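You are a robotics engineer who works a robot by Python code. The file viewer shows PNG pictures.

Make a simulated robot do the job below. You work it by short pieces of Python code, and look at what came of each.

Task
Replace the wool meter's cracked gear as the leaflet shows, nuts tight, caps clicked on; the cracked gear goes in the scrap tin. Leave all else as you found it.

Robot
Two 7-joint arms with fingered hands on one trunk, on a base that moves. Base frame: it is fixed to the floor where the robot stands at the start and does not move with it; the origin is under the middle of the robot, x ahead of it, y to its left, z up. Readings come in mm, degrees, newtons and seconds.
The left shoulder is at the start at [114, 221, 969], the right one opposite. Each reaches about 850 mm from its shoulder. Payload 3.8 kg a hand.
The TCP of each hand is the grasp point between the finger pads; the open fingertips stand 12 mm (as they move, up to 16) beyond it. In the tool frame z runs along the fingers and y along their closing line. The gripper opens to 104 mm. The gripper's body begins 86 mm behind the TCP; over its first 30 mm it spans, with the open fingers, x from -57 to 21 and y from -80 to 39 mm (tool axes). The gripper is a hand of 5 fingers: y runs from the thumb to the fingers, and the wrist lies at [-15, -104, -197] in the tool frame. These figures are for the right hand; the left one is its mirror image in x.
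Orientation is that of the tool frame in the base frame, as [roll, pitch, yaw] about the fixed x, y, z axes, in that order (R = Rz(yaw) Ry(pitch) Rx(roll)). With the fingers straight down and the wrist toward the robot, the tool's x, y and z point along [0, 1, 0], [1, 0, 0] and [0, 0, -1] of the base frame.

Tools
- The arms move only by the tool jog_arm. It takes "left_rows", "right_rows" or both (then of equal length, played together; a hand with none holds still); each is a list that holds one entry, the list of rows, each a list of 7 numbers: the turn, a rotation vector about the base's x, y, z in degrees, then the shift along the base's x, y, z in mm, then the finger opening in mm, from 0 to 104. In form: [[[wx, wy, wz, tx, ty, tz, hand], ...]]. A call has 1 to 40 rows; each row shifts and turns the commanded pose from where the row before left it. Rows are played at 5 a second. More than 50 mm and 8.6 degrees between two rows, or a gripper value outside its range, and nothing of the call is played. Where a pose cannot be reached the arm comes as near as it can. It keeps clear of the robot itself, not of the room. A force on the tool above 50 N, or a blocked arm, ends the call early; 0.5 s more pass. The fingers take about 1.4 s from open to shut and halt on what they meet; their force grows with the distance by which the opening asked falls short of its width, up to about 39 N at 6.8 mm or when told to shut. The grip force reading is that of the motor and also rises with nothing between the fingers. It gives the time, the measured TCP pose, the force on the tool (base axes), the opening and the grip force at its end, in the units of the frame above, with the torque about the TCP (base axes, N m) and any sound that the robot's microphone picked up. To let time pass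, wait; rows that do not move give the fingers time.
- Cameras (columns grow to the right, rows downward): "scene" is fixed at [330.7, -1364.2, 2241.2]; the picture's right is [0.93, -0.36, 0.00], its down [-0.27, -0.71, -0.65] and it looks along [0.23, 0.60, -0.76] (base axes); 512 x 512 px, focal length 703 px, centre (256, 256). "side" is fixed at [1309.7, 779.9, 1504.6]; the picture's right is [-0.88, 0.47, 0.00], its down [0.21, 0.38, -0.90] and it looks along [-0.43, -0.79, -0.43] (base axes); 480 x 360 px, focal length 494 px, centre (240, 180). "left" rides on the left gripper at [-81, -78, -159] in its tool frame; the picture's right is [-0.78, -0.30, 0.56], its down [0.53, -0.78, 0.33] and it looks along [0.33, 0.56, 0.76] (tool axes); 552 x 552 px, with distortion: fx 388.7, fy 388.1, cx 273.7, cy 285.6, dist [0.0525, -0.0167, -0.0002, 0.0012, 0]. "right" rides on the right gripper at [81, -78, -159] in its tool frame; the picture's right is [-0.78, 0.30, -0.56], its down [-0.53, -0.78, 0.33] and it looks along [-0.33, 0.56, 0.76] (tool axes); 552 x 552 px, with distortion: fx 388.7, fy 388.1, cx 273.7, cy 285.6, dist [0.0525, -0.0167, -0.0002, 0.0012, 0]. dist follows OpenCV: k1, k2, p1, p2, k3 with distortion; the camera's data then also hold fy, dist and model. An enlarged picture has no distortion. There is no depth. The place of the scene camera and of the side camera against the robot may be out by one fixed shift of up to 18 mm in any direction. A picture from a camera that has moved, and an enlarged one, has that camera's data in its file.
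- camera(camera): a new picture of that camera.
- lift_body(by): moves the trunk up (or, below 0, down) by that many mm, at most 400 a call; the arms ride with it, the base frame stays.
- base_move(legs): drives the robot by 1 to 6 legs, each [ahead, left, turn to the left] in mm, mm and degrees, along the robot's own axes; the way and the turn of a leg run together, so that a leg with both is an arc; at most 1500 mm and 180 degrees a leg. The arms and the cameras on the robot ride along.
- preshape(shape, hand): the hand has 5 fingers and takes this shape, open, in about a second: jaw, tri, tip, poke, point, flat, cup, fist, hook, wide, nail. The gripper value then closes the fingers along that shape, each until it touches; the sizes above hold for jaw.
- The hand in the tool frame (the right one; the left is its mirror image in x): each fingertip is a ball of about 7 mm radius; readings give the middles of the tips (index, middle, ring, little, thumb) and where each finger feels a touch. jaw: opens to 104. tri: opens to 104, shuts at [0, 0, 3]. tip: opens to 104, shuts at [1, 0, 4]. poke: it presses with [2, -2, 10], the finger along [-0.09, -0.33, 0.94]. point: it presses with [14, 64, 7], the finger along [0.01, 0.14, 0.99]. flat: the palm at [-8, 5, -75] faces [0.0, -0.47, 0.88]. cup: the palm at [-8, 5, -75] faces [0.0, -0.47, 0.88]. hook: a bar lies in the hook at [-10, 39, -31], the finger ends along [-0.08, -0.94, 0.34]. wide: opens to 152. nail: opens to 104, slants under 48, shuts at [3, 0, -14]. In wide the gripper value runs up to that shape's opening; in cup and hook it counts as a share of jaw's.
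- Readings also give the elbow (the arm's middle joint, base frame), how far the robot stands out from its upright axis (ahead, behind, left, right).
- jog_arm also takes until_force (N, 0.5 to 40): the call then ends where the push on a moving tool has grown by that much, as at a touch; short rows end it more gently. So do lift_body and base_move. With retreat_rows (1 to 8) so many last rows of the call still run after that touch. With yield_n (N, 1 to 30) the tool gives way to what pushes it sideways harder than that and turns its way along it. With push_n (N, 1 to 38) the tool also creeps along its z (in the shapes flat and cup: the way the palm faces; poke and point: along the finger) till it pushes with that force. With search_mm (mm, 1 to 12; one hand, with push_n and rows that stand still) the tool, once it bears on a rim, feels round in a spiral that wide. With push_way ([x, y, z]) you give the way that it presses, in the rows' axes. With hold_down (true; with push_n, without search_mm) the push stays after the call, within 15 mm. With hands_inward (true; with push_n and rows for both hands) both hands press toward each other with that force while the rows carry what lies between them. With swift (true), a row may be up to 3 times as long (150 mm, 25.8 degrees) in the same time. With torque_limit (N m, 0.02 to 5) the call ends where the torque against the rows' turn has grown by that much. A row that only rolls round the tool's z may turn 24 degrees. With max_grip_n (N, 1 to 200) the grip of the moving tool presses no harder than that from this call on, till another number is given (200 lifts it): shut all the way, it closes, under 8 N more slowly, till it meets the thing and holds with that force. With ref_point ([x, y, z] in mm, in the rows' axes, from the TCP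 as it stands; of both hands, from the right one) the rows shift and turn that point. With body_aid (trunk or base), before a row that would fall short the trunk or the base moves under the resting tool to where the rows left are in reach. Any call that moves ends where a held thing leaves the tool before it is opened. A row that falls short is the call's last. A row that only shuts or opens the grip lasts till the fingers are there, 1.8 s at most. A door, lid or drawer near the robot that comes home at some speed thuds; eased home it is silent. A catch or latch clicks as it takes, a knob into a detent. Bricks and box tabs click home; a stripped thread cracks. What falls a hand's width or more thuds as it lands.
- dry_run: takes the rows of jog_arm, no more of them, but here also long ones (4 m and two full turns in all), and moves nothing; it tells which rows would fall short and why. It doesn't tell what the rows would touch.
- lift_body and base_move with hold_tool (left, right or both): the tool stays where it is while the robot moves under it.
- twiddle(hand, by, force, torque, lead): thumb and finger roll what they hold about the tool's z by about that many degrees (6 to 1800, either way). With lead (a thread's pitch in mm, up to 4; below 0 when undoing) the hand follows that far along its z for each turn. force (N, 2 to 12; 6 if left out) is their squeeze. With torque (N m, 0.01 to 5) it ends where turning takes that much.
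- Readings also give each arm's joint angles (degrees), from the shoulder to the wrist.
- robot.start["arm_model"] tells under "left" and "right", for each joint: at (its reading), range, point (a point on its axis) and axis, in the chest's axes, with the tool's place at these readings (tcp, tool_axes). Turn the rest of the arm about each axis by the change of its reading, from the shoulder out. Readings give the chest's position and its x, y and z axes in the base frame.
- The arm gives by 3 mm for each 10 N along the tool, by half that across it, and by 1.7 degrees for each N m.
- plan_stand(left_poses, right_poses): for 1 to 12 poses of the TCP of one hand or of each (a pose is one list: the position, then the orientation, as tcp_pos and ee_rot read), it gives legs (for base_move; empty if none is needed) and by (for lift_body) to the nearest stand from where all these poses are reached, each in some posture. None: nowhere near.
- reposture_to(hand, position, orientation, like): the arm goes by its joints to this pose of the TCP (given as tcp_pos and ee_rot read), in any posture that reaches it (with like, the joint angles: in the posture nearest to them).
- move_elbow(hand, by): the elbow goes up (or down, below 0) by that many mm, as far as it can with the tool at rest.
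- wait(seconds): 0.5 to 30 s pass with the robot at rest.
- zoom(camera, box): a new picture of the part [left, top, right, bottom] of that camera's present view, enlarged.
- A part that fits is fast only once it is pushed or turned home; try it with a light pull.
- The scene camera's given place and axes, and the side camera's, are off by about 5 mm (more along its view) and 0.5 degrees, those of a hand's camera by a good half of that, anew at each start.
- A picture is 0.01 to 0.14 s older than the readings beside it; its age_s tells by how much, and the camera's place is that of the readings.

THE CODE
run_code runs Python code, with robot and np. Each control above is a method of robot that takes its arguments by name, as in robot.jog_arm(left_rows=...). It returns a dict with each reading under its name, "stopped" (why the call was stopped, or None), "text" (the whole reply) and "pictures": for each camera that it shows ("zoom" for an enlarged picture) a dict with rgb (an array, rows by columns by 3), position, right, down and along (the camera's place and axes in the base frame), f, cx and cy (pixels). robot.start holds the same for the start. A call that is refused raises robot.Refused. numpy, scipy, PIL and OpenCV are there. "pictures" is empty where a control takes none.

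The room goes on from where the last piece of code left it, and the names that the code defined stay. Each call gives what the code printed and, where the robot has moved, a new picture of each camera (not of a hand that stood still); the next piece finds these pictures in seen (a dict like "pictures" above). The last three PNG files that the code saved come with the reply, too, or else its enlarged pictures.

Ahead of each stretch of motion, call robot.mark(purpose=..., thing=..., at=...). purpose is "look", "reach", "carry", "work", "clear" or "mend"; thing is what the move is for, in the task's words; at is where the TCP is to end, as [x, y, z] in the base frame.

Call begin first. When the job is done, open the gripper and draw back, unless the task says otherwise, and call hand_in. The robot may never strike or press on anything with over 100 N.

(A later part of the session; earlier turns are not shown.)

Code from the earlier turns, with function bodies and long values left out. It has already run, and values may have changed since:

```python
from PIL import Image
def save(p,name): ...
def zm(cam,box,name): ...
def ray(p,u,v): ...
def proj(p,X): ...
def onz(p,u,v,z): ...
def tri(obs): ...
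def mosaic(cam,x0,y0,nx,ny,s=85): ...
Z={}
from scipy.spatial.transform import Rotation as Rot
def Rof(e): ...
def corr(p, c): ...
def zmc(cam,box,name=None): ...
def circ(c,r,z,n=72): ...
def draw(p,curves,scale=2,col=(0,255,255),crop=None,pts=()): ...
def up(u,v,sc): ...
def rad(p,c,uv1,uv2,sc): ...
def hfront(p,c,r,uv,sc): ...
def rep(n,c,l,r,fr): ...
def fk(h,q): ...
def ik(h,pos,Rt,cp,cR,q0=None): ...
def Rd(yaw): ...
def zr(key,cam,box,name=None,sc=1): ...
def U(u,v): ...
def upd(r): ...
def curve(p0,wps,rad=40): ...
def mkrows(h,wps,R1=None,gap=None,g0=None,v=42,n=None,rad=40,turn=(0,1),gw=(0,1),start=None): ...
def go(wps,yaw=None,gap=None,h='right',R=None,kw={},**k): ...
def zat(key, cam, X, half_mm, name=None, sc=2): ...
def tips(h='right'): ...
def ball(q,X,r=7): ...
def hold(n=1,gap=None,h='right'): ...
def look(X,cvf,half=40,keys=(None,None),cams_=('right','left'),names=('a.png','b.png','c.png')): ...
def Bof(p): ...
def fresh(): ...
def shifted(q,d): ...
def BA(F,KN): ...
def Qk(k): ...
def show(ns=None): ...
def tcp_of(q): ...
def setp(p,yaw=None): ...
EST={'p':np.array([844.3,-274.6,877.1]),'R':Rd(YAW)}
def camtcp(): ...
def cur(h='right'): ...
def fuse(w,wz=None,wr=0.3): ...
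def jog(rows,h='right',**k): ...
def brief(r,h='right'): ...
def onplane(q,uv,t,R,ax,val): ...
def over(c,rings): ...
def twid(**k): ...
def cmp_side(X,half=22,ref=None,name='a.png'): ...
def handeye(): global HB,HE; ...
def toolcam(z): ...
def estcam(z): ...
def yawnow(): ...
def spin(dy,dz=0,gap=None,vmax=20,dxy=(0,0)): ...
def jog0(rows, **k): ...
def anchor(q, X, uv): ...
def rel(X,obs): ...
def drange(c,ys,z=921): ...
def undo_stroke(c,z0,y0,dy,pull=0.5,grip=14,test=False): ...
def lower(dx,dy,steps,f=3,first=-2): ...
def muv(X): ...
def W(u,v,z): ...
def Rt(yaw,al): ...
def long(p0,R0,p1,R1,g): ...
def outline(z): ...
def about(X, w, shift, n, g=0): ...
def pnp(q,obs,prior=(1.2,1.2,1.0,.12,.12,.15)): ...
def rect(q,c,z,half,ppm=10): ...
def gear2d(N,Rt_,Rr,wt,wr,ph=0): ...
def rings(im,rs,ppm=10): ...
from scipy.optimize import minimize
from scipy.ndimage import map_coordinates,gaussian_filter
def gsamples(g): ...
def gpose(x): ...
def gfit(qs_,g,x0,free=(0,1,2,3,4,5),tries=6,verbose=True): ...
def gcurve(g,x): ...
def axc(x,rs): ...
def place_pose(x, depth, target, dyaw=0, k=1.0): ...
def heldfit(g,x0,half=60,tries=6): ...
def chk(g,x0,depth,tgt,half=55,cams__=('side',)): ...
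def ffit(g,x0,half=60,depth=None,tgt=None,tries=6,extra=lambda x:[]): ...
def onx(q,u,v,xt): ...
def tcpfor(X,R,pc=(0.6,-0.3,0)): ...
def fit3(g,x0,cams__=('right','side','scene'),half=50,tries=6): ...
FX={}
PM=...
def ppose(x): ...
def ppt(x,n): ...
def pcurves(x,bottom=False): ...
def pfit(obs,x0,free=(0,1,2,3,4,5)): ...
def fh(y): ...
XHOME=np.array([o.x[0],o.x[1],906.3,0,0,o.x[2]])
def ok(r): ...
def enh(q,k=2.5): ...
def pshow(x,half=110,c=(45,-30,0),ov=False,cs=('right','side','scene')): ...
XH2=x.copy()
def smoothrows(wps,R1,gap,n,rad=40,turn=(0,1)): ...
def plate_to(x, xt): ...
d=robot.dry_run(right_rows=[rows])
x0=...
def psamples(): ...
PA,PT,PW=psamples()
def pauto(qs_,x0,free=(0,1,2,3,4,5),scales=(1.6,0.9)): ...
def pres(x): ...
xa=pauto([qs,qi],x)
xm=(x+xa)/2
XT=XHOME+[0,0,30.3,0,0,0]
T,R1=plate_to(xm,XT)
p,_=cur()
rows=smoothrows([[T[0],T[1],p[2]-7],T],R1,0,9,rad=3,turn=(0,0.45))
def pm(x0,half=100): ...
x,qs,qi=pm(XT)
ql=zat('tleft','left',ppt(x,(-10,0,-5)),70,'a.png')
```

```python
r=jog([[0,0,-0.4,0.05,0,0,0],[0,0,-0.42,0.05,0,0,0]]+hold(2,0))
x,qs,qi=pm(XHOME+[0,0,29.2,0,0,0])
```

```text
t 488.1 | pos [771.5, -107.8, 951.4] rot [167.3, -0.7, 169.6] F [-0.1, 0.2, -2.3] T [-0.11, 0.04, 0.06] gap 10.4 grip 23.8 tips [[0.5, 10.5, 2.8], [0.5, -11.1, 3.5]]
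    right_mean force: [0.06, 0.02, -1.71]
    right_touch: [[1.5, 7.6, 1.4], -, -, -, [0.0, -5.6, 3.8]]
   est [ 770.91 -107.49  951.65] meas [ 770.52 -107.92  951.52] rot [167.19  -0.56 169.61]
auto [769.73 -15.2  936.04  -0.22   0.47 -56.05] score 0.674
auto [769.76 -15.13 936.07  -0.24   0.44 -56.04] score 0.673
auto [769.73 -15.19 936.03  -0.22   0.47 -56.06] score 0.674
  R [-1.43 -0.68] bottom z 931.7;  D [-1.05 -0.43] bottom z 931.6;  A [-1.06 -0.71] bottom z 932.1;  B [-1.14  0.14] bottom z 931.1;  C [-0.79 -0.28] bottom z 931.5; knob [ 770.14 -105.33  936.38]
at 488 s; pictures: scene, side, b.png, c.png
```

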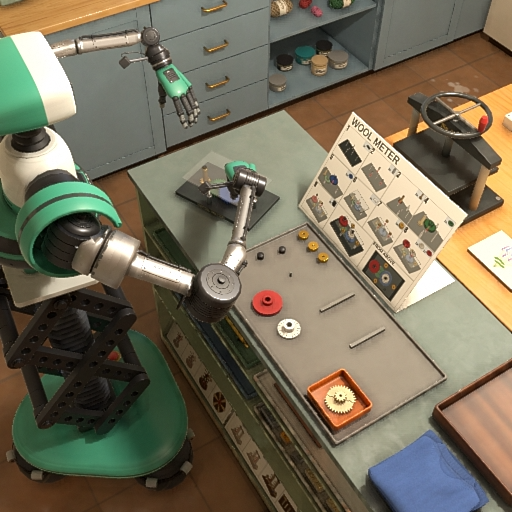

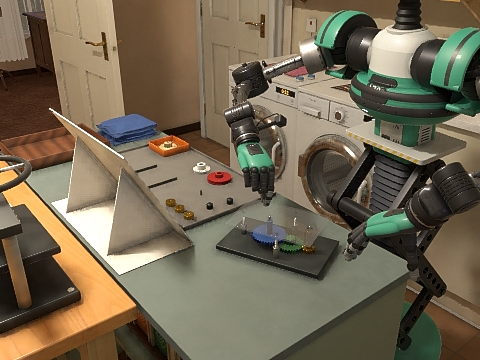

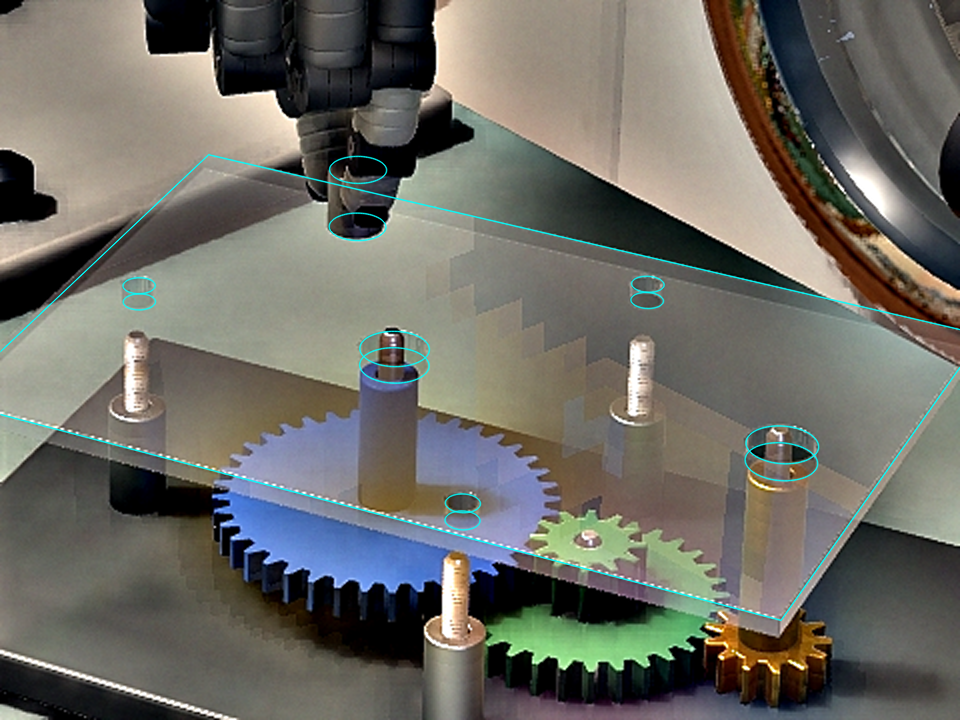

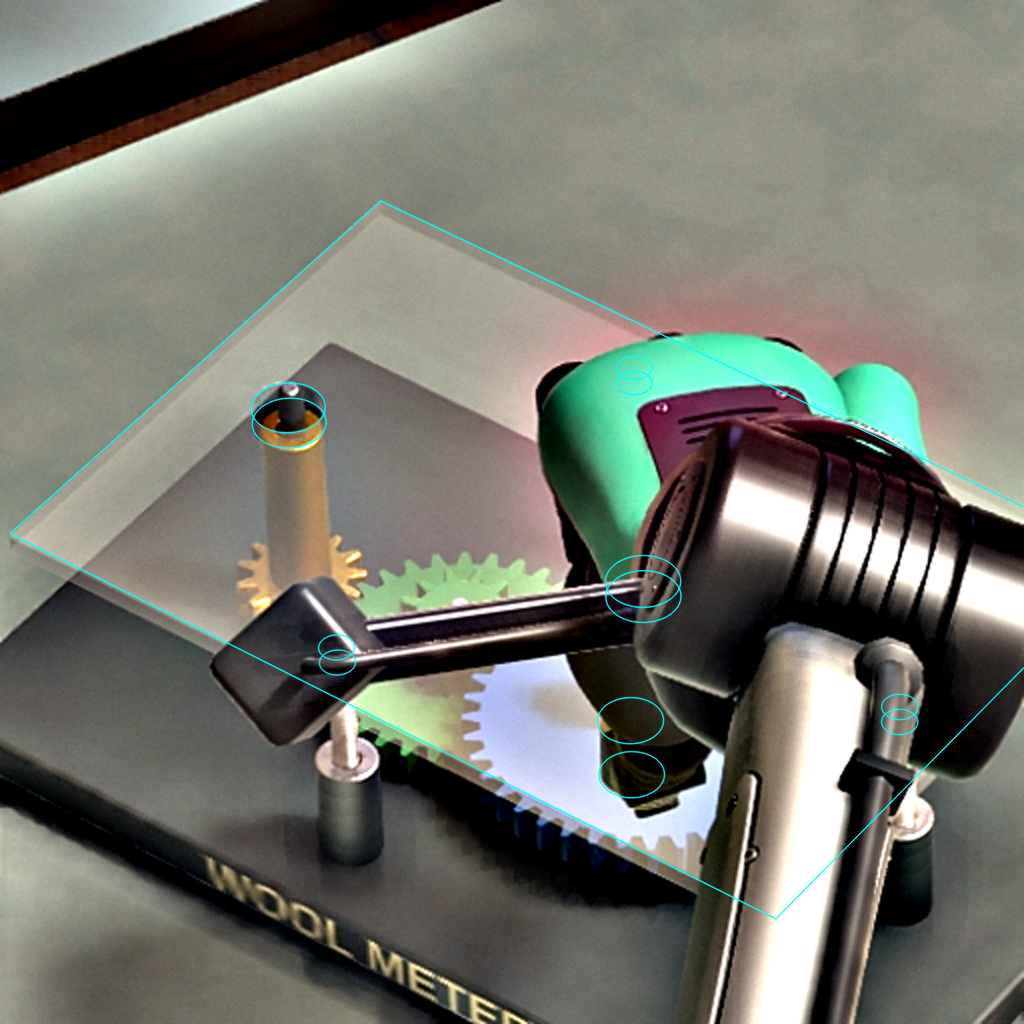

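```python
r=jog([[0,0,-0.15,0.8,0.2,-0.3,0],[0,0,0,0,0,-0.7,0],[0,0,0,0,0,-1.2,0],[0,0,0,0,0,-1.5,0],[0,0,0,0,0,-2,0],[0,0,0,0,0,-1.6,0]]+hold(2,0),until_force=3)
x,qs,qi=pm(XHOME+[0,0,22.3,0,0,0])
```

```text
t 490.0 | pos [773.0, -106.9, 944.8] rot [167.2, -0.7, 169.6] F [0.1, -0.6, -2.4] T [-0.11, -0.03, 0.02] gap 10.4 grip 23.4 tips [[0.5, 10.5, 2.8], [0.5, -11.1, 3.5]]
    right_mean force: [0.33, 0.13, -1.74]
    right_touch: [[0.6, 7.5, 1.2], -, -, -, [0.1, -6.9, 3.4]]
   est [ 771.96 -107.34  944.32] meas [ 772.7  -107.51  944.23] rot [167.19  -0.6  169.5 ]
auto [770.99 -14.66 928.48  -0.17   0.01 -55.95] score 0.705
auto [770.97 -14.62 928.47  -0.16   0.   -55.95] score 0.705
auto [770.99 -14.66 928.48  -0.17   0.01 -55.95] score 0.705
  R [-0.23 -0.2 ] bottom z 924.0;  D [0.3  0.16] bottom z 924.2;  A [ 0.28 -0.25] bottom z 924.2;  B [0.1  0.77] bottom z 924.0;  C [0.67 0.38] bottom z 924.3; knob [ 771.56 -104.8   928.74]
at 490 s; pictures: scene, right, side, b.png, c.png
```

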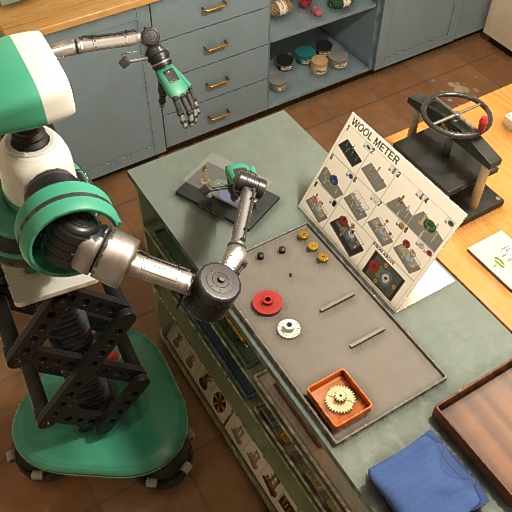

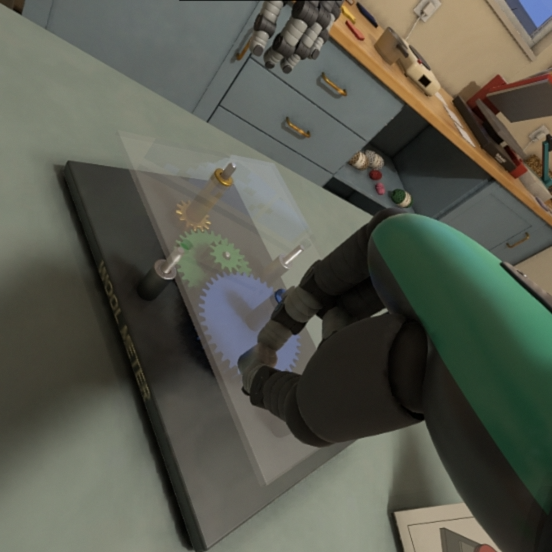

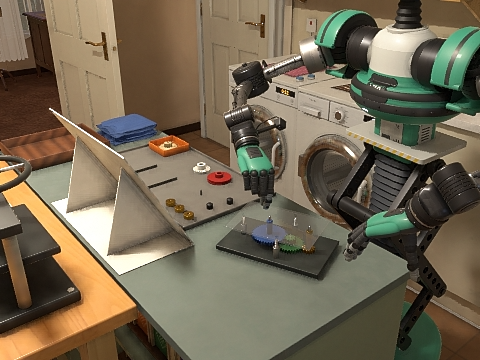

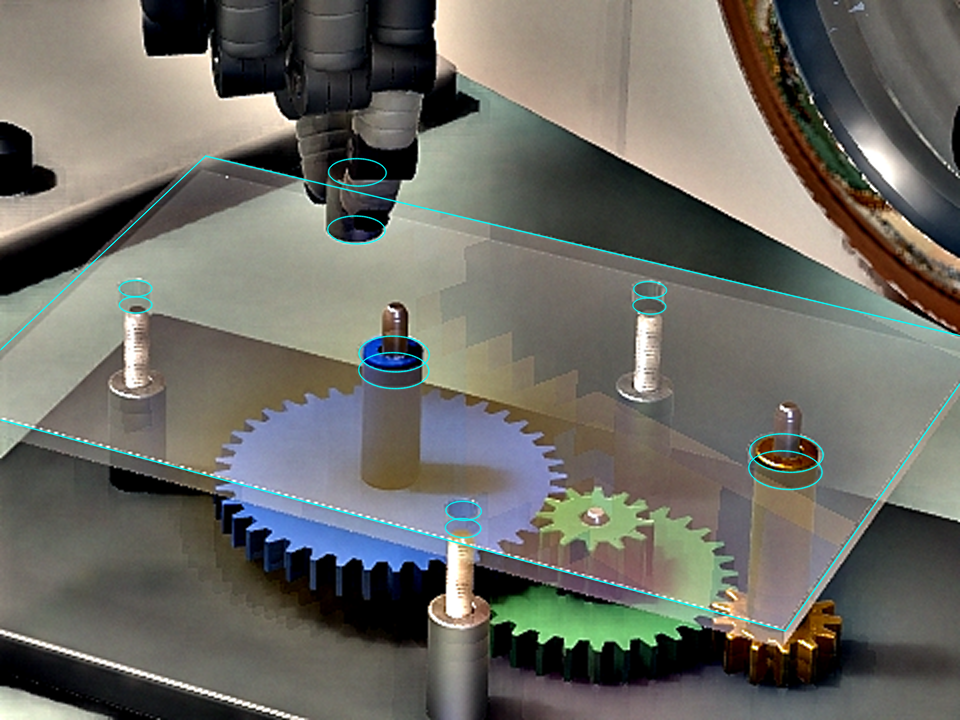

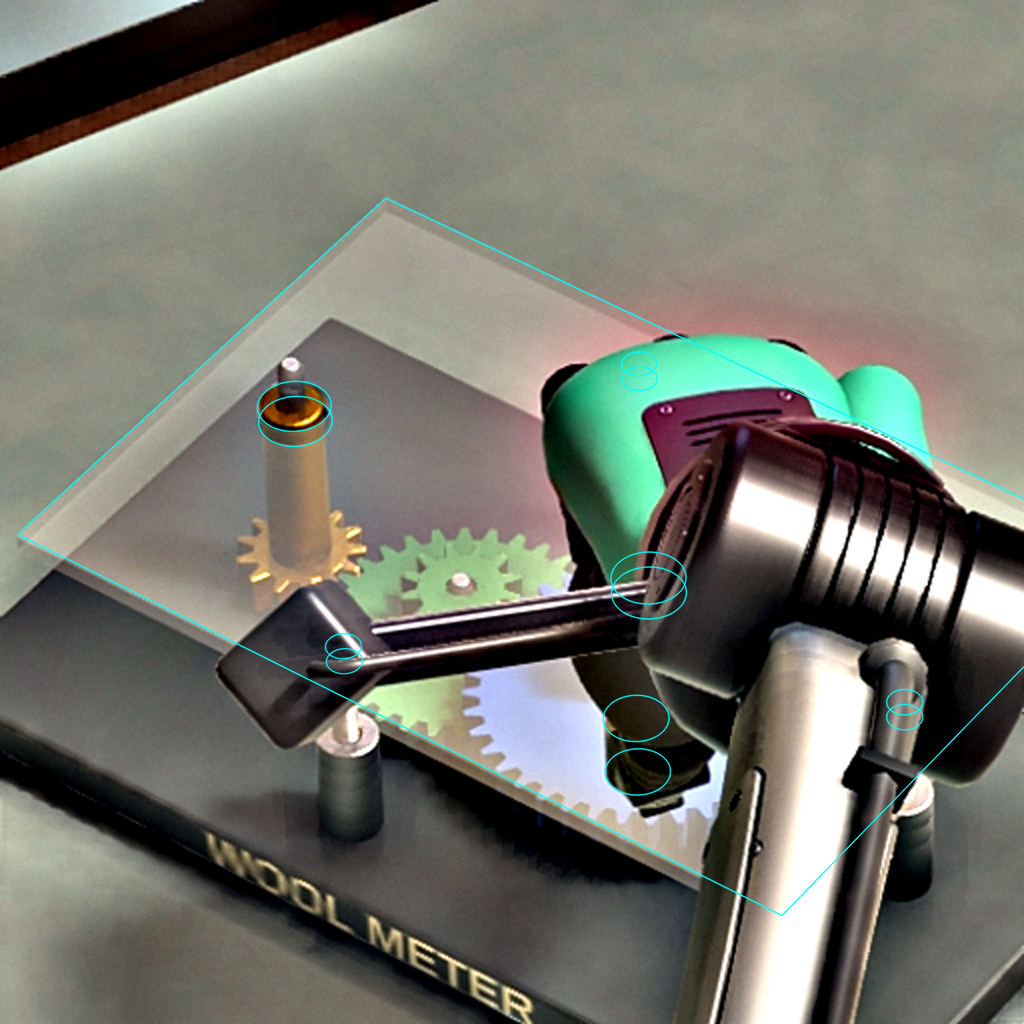

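```python
r=jog([[0,0,-0.15,-0.3,-0.2,-0.8,0]]+[[0,0,0,0,0,-dz,0] for dz in(1.2,1.5,2,3,3,3,3,2,1.5,1.2,1)],until_force=3.5)
x,qs,qi=pm(XHOME+[0,0,max(0,EST['p'][2]-922),0,0,0])
```

```text
t 492.7 | pos [771.5, -107.0, 922.3] rot [167.2, -0.6, 169.7] F [-0.1, -0.9, -0.1] T [-0.08, 0.0, -0.01] gap 10.4 grip 24.0 tips [[0.5, 10.5, 2.8], [0.5, -11.1, 3.5]]
    right_touch: [[1.3, 6.5, 2.8], -, -, -, [0.1, -7.0, 4.4]]
   est [ 771.51 -107.58  921.47] meas [ 771.06 -107.69  922.52] rot [167.19  -0.6  169.46]
auto [770.13 -14.84 907.23   0.5   -0.28 -55.9 ] score 0.661
auto [770.07 -14.88 907.18   0.48  -0.25 -55.91] score 0.659
auto [770.12 -14.84 907.23   0.5   -0.29 -55.9 ] score 0.661
  R [-1.1  -0.34] bottom z 903.1;  D [-0.5   0.05] bottom z 902.6;  A [-0.53 -0.41] bottom z 902.3;  B [-0.77  0.68] bottom z 903.3;  C [-0.09  0.31] bottom z 902.3; knob [ 770.78 -104.97  906.45]
at 493 s; pictures: scene, right, side, b.png, c.png
```

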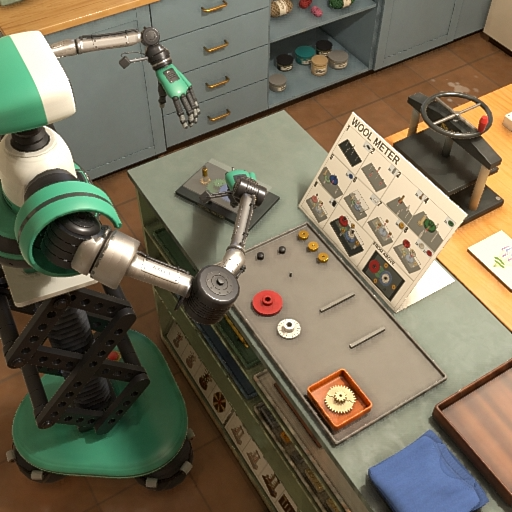

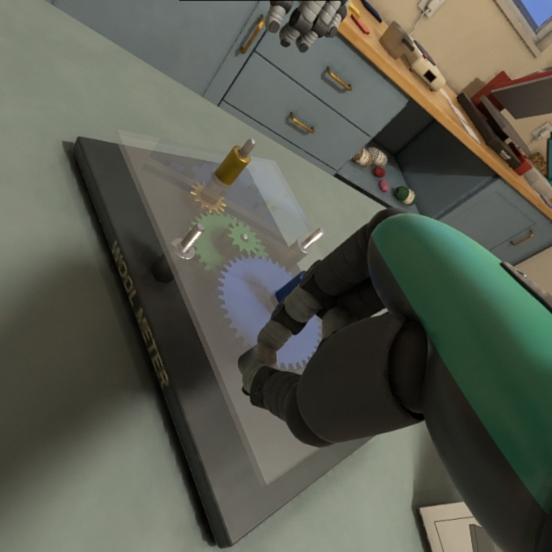

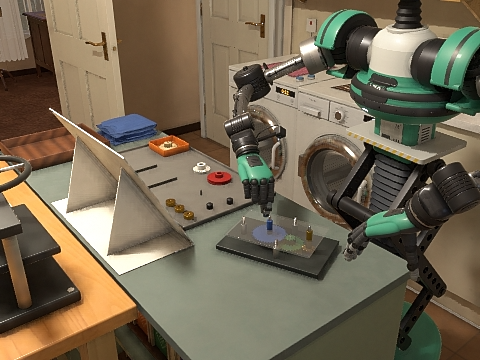

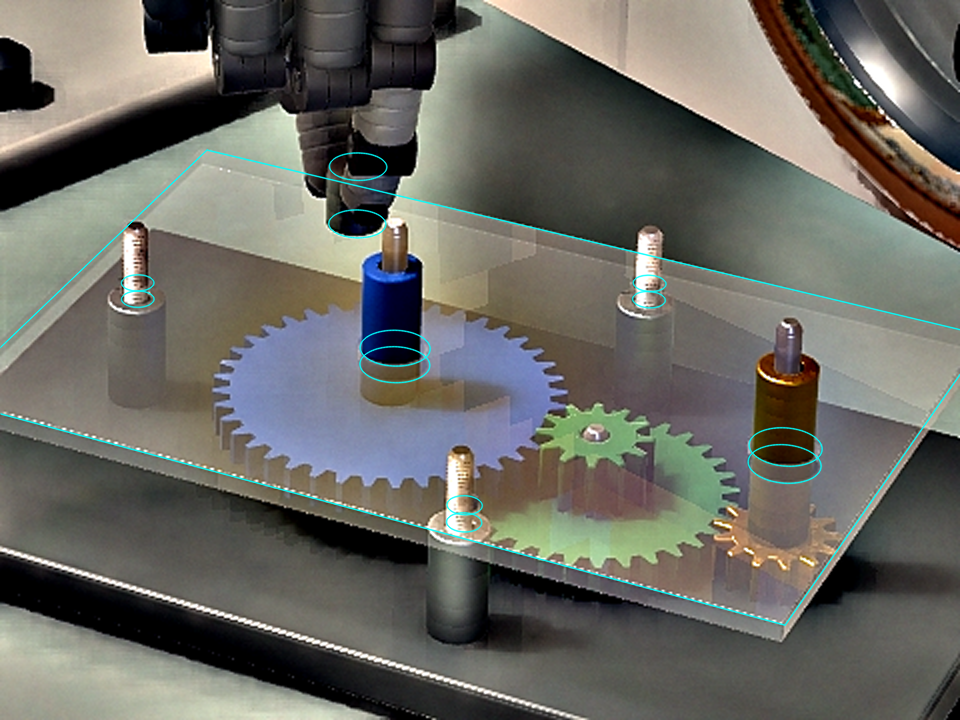

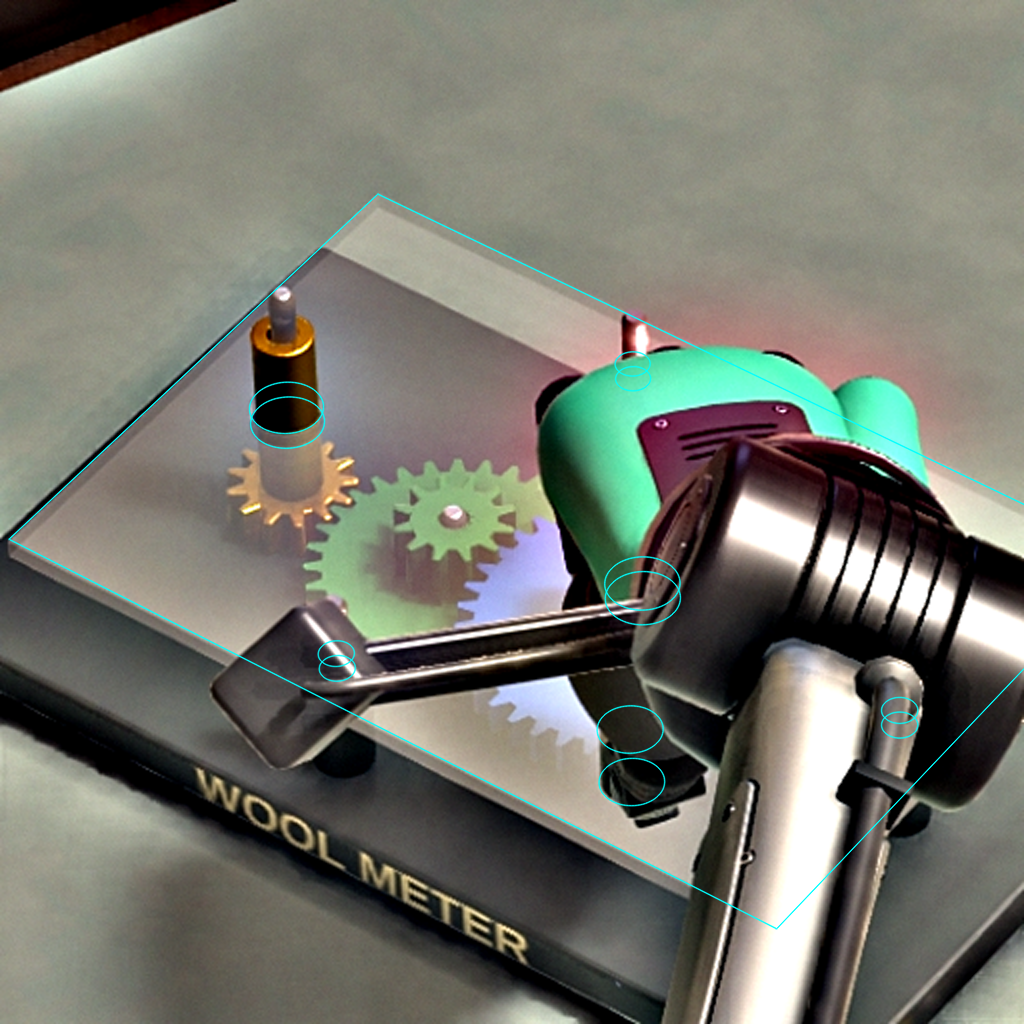

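```python
robot.mark(purpose='clear',thing='clear plate',at=[771,-107,955])
jog(hold(1,20))
p,_=cur();T=tcpfor([914.5,-250.8,896],Rd(99),(0.4,-0.6,0))
robot.mark(purpose='reach',thing='nut',at=[T[0],T[1],879.5])
r=go([[p[0],p[1],968],[T[0],T[1],960],T],99,35,rad=25,turn=(0.1,0.85),gw=(0.2,0.7))
def nutcv(c,z): return [circ(c,13.3,z),circ(c,3.3,z)]
def nlook(c,z,half=30,cs=('right','side','scene')):
    out=[]
    for cam,nm in zip(cs,('a.png','b.png','c.png')):
        q=zat('t'+cam,cam,[c[0],c[1],z-3],half if cam=='right' else half*1.3)
        if cam=='right': q=estcam(Z['tright'])
        Image.fromarray(draw(q,nutcv(c,z),2)).save(nm);out.append(q)
    return out
qr,qi=nlook([914.6,-250.85],881,cs=('right','side'))
x,qs,qi2=pm(XHOME.copy()) if False else (None,None,None)
qs=zat('tscene','scene',ppt(XHOME,(20,0,0)),115);qi2=zat('tside2','side',ppt(XHOME,(22,-5,0)),112);x=pauto([qs,qi2],XHOME);pres(x)
Image.fromarray(draw(qs,[],2)).save('c.png')
```

```text
t 494.0 | pos [771.7, -106.8, 922.1] rot [167.3, -0.6, 169.3] F [0.3, 0.2, 1.2] T [-0.02, 0.0, -0.06] gap 22.4 grip 0.0 tips [[0.9, 14.5, 2.7], [-0.4, -15.8, 1.6]]
    right_mean force: [0.07, 0.27, 1.22]
    right_touch: [-, -, -, -, [5.0, -17.1, 11.1]]
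   est [ 771.49 -107.51  921.45] meas [ 771.42 -107.3   921.39] rot [167.23  -0.6  169.41]
t 497.4 | pos [914.8, -250.4, 896.7] rot [-180.0, 0.4, 99.4] F [0.9, 0.0, 0.3] T [0.02, 0.01, 0.0] gap 35.0 grip 0.1 tips [[-0.3, 24.0, 4.2], [0.1, -25.2, 3.5]]
   est [ 915.   -250.75  896.15] meas [ 914.55 -249.71  896.59] rot [180.     0.12  99.12]
auto [771.06 -13.67 906.57  -0.07   0.09 -56.21] score 0.738
  R [0.05 0.94] bottom z 902.2;  D [0.21 1.04] bottom z 902.2;  A [0.21 0.95] bottom z 902.3;  B [0.31 1.55] bottom z 902.1;  C [0.31 1.09] bottom z 902.2; knob [ 771.22 -103.81  906.68]
at 497 s; pictures: scene, right, side, a.png, b.png, c.png
```

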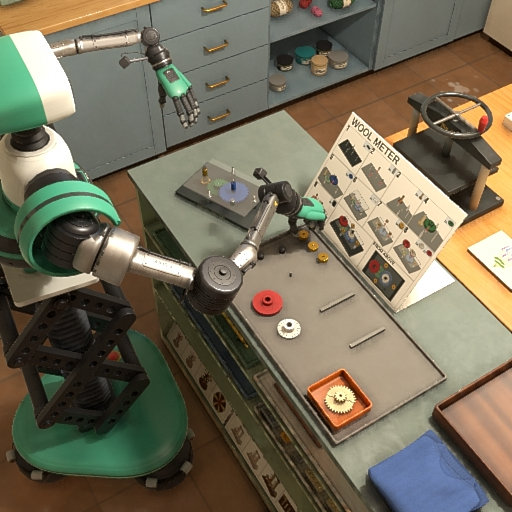

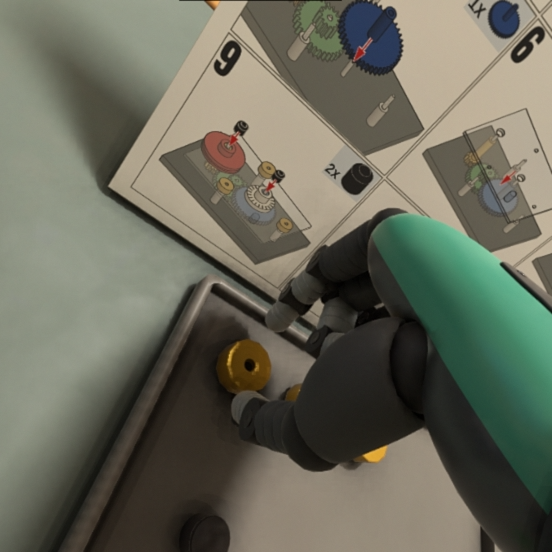

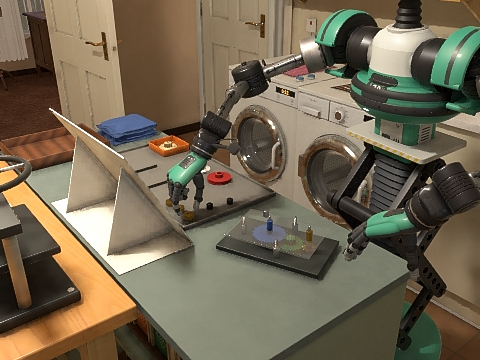

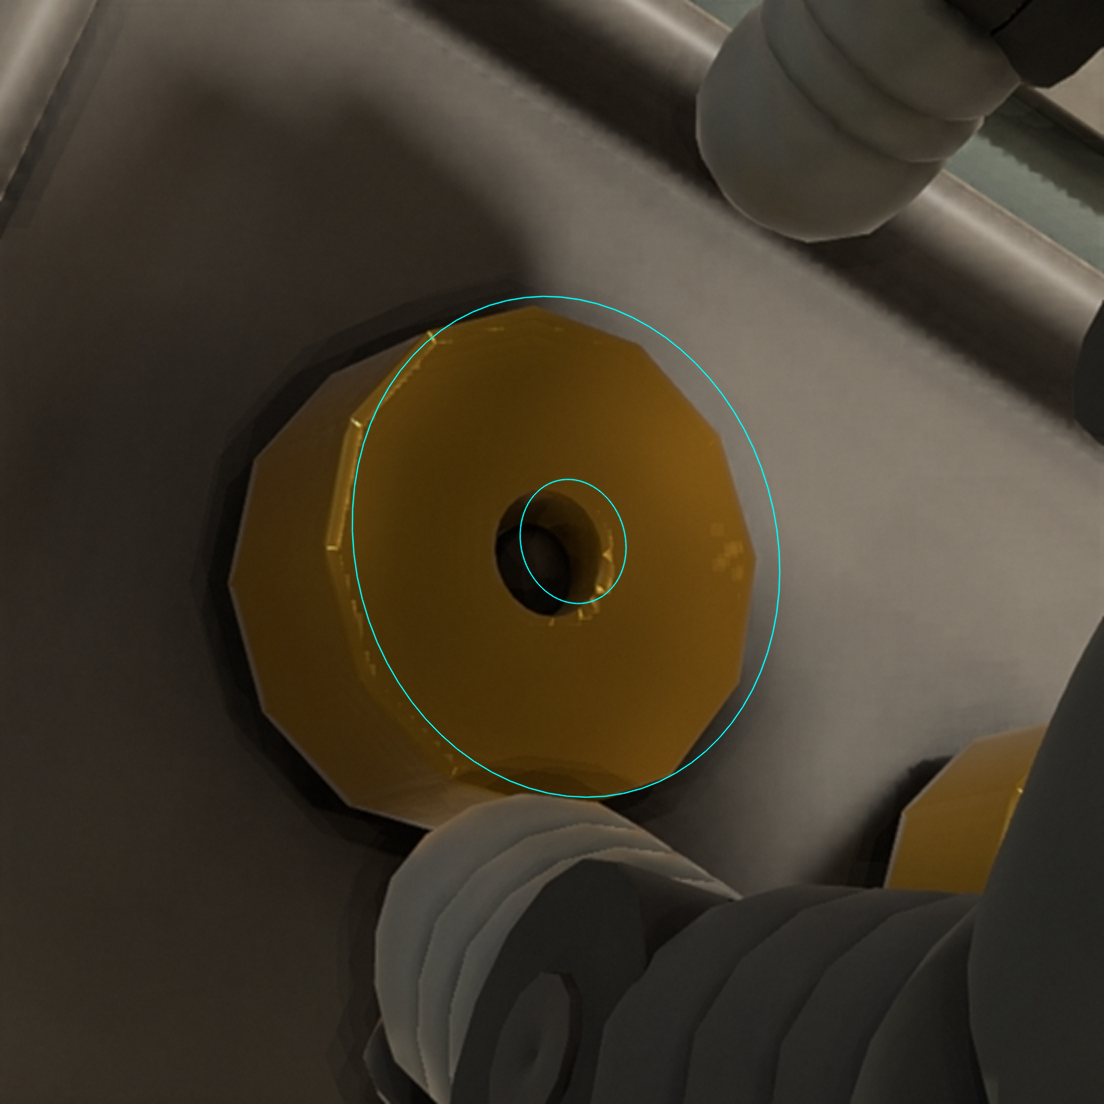

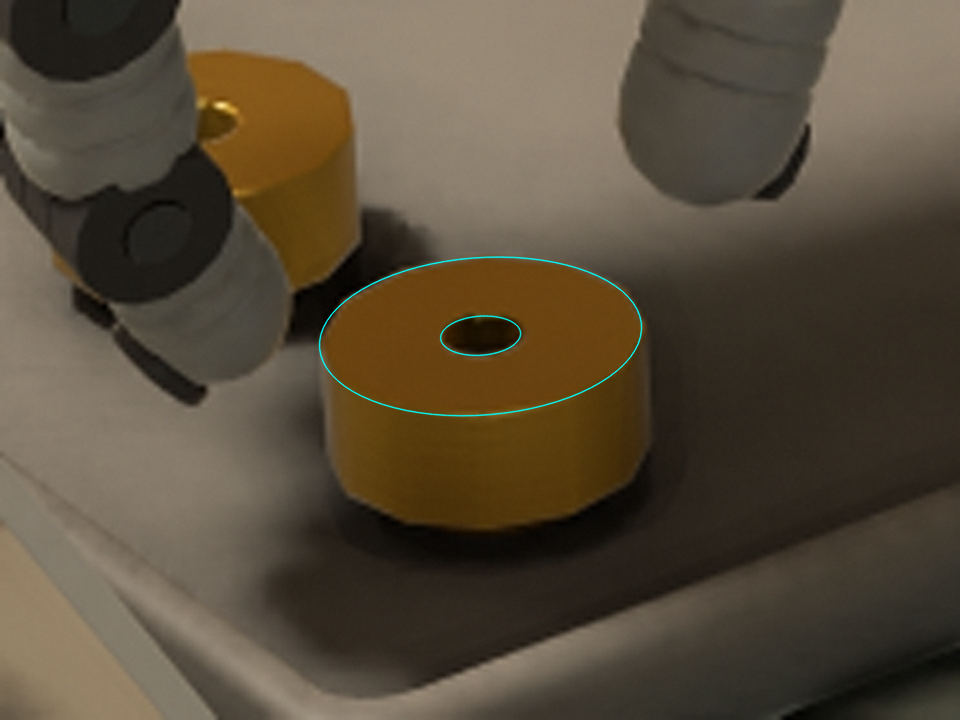

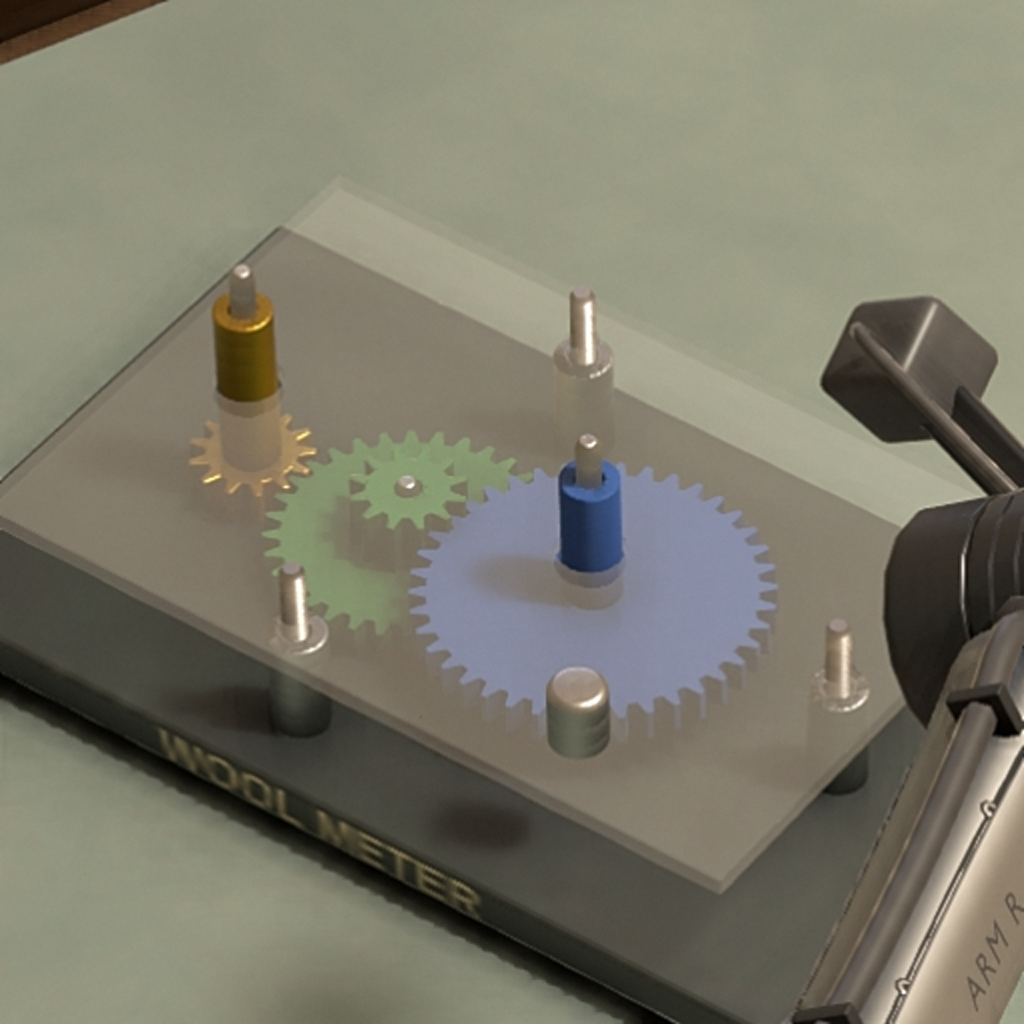

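```python
X=onz(qr,*U(550,553),880.6);t,R=cur();print(X,R.T@(X-t))
T=tcpfor([X[0],X[1],879.6],R,(0.4,-0.6,0));print(T)
r=go([T],gap=34,v=7,kw=dict(until_force=4))
if ok(r):
    r=jog(hold(1,0),max_grip_n=14)
qr,qi=nlook([914.6,-250.85],881,cs=('right','side'))
```

```text
[ 913.38 -250.21  880.6 ] [ 0.83 -1.52 15.54]
[ 914.03 -250.51  879.6 ]
t 498.7 | pos [914.7, -250.1, 879.7] rot [-179.9, 0.4, 98.9] F [-0.3, 0.0, -0.1] T [0.04, -0.02, 0.02] gap 35.0 grip 0.1 tips [[-0.3, 24.0, 4.2], [0.1, -25.2, 3.5]]
   est [ 914.26 -250.33  879.7 ] meas [ 914.95 -249.8   879.99] rot [-179.97    0.2    99.05]
t 500.2 | pos [914.5, -250.3, 879.7] rot [-179.9, 0.4, 98.9] F [0.5, 0.0, 0.4] T [-0.01, -0.01, 0.01] gap 22.6 grip 14.1 tips [[1.0, 17.2, 3.8], [0.3, -17.4, 2.9]]
    right_mean force: [-0.1, 0.05, 0.07]
    right_touch: [[1.4, 12.1, 2.2], -, -, -, [-0.7, -12.9, 3.1]]
   est [ 914.39 -250.24  879.76] meas [ 914.77 -249.99  879.93] rot [-179.95    0.26   99.01]
at 500 s; pictures: scene, right, side, a.png, b.png
```

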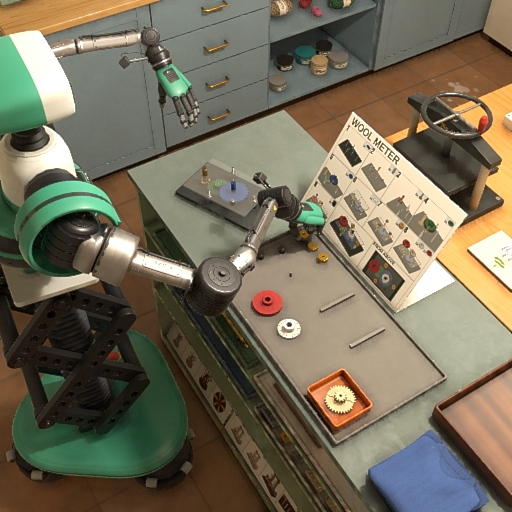

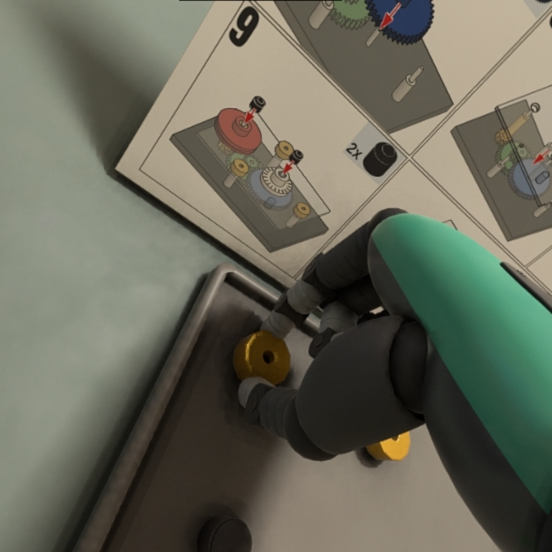

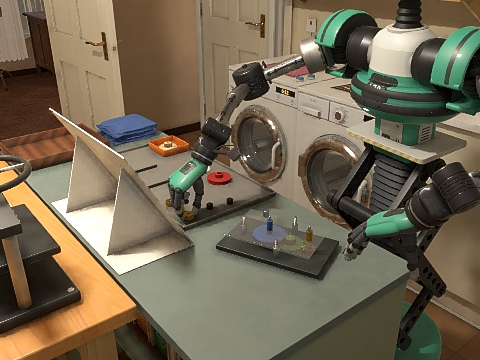

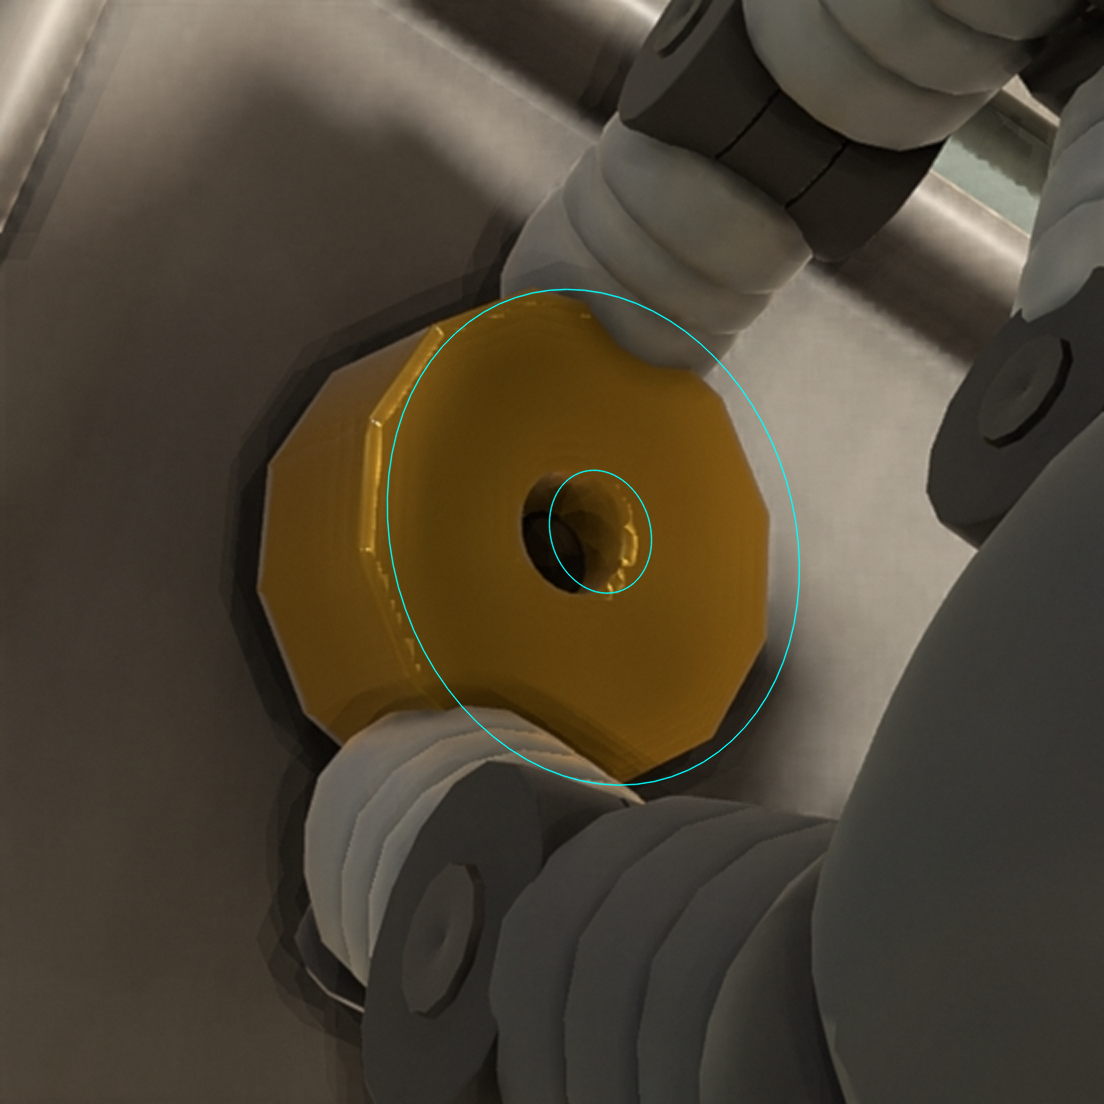

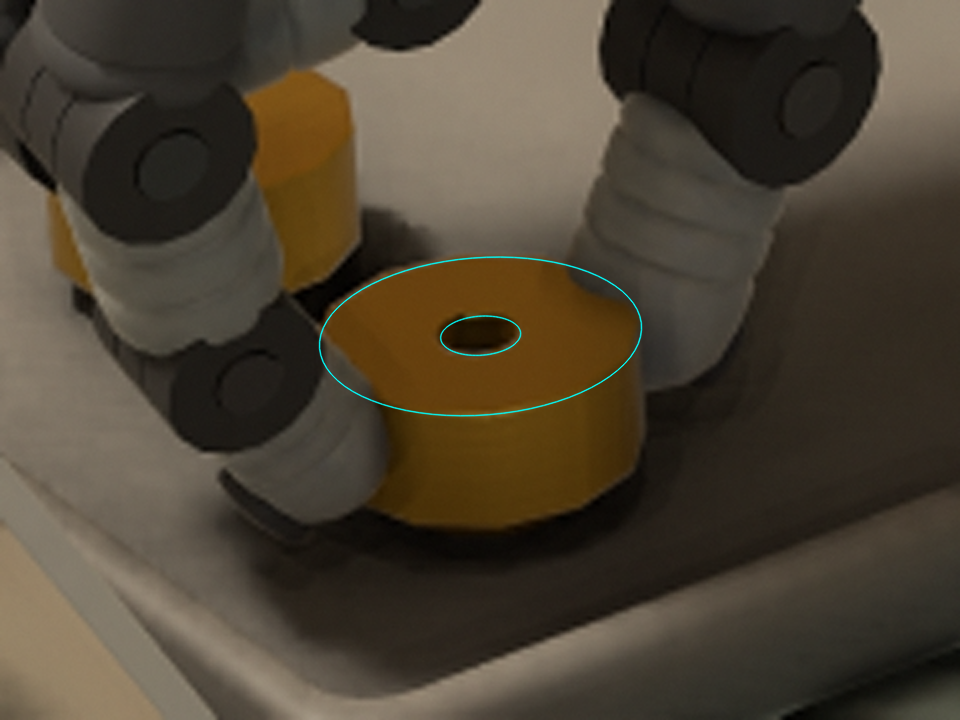

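```python
X=onz(qr,*U(578,534),880.8);t,R=cur();NT=R.T@(X-t);print(NT)
for n,c in(('C',(831.6,-107.0)),('A',(724.65,-45.7)),('B',(816.3,15.6))):
    for y0,y1 in((190,30),(210,20)):
        rows=mkrows('right',[[t[0],t[1],970],[c[0],c[1],970],[c[0],c[1],924]],Rd(y0),0,rad=25,v=150,n=12)
        k=int(round((y0-y1)/10));rows+=[[0,0,-10,0,0,0,0]]*k
        d=robot.dry_run(right_rows=[rows]);print(n,y0,y1,d['text'].split('right fingertips')[0][:420])
```

```text
[ 0.48 -0.64 -1.05]
C 190 30 every row is in reach

C 210 20 every row is in reach

A 190 30 every row is in reach

A 210 20 every row is in reach

B 190 30 right hand would fall short: row 27, 28 (row 27: joint 2 at its end (1 is at the shoulder); short by 1.0 mm and 9.0 degrees; no clear posture reaches the last pose from here; it does with the base 100.0 mm ahead and 0.0 to the left; it does with the tool turned by [29.0, -8.0, 0.0] degrees about the base axes; with body_aid the robot looks for a place from which the rows are in reach)

B 210 20 right hand would fall short: row 11, 12, 29, 30, 31 (row 11: the arm is stretched; short by 4.0 mm and 1.0 degrees; no clear posture reaches the last pose from here; it does with the base 71.0 mm ahead and 71.0 to the left; it does with the tool turned by [27.0, -13.0, 0.0] degrees about the base axes; with body_aid the robot looks for a place from which the rows are in reach)
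at 500 s; pictures: scene, side
```

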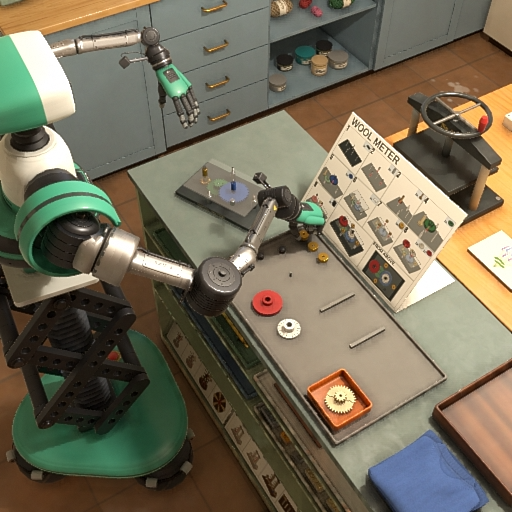

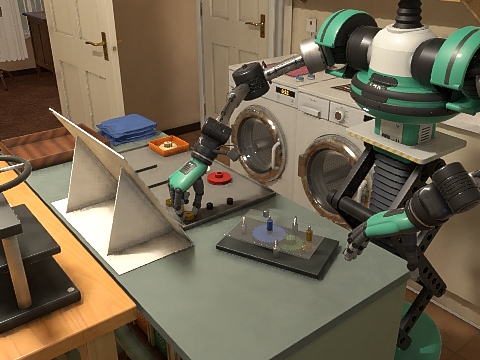

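```python
STUD={'C':np.array([831.6,-106.8,921.6]),'A':np.array([724.8,-45.7,921.6]),'B':np.array([816.3,15.4,921.6])}
def carry_nut(n,yaw,zt=962):
    R1=Rd(yaw);T=tcpfor([STUD[n][0],STUD[n][1],939.5],R1,(NT[0],NT[1],0));p,_=cur()
    robot.mark(purpose='carry',thing='nut',at=[T[0],T[1],924])
    r=jog([[0,0,0,0,0,dz,0] for dz in (2,4,5,5)],until_force=6)
    if not ok(r): return r
    return go([[p[0],p[1],zt],[T[0],T[1],zt],T],R=R1,gap=0,rad=20,turn=(0.15,0.88))
def slook(n,half=26):
    c=STUD[n];t,R=cur();b=t+R@NT;out=[]
    for cam,nm in zip(('right','side','left'),('a.png','b.png','c.png')):
        q=zat('t'+cam,cam,[c[0],c[1],(c[2]+b[2])/2-4],half if cam=='right' else half*1.5)
        if cam=='right': q=estcam(Z['tright'])
        Image.fromarray(draw(q,[circ(b,13.3,b[2]),circ(b,3.3,b[2]),circ(c,2,c[2]),circ(c,3,906)] if cam!='left' else [],2)).save(nm);out.append(q)
    return out
r=carry_nut('C',188)
qr,qi,ql=slook('C')
```

```text
t 501.5 | pos [914.6, -250.5, 897.5] rot [-179.9, 0.4, 98.9] F [1.0, 0.1, -0.2] T [0.01, -0.01, 0.0] gap 22.7 grip 13.7 tips [[1.0, 17.2, 3.8], [0.3, -17.4, 2.9]]
    right_touch: [[0.1, 12.4, 3.3], -, -, -, [-0.9, -11.9, 2.5]]
   est [ 914.37 -250.14  895.98] meas [ 914.34 -249.81  896.65] rot [-179.93    0.3    98.98]
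t 505.6 | pos [831.7, -106.1, 939.3] rot [179.7, -0.3, -172.1] F [0.3, 0.7, -0.5] T [-0.01, -0.03, -0.04] gap 22.5 grip 13.5 tips [[1.0, 17.2, 3.8], [0.3, -17.4, 2.9]]
    right_touch: [[1.1, 12.3, 2.8], -, -, -, [0.1, -13.5, 3.4]]
   est [ 831.84 -106.26  939.38] meas [ 831.43 -106.73  939.01] rot [ 179.91   -0.09 -172.03]
at 506 s; pictures: scene, right, side, a.png, b.png, c.png
```

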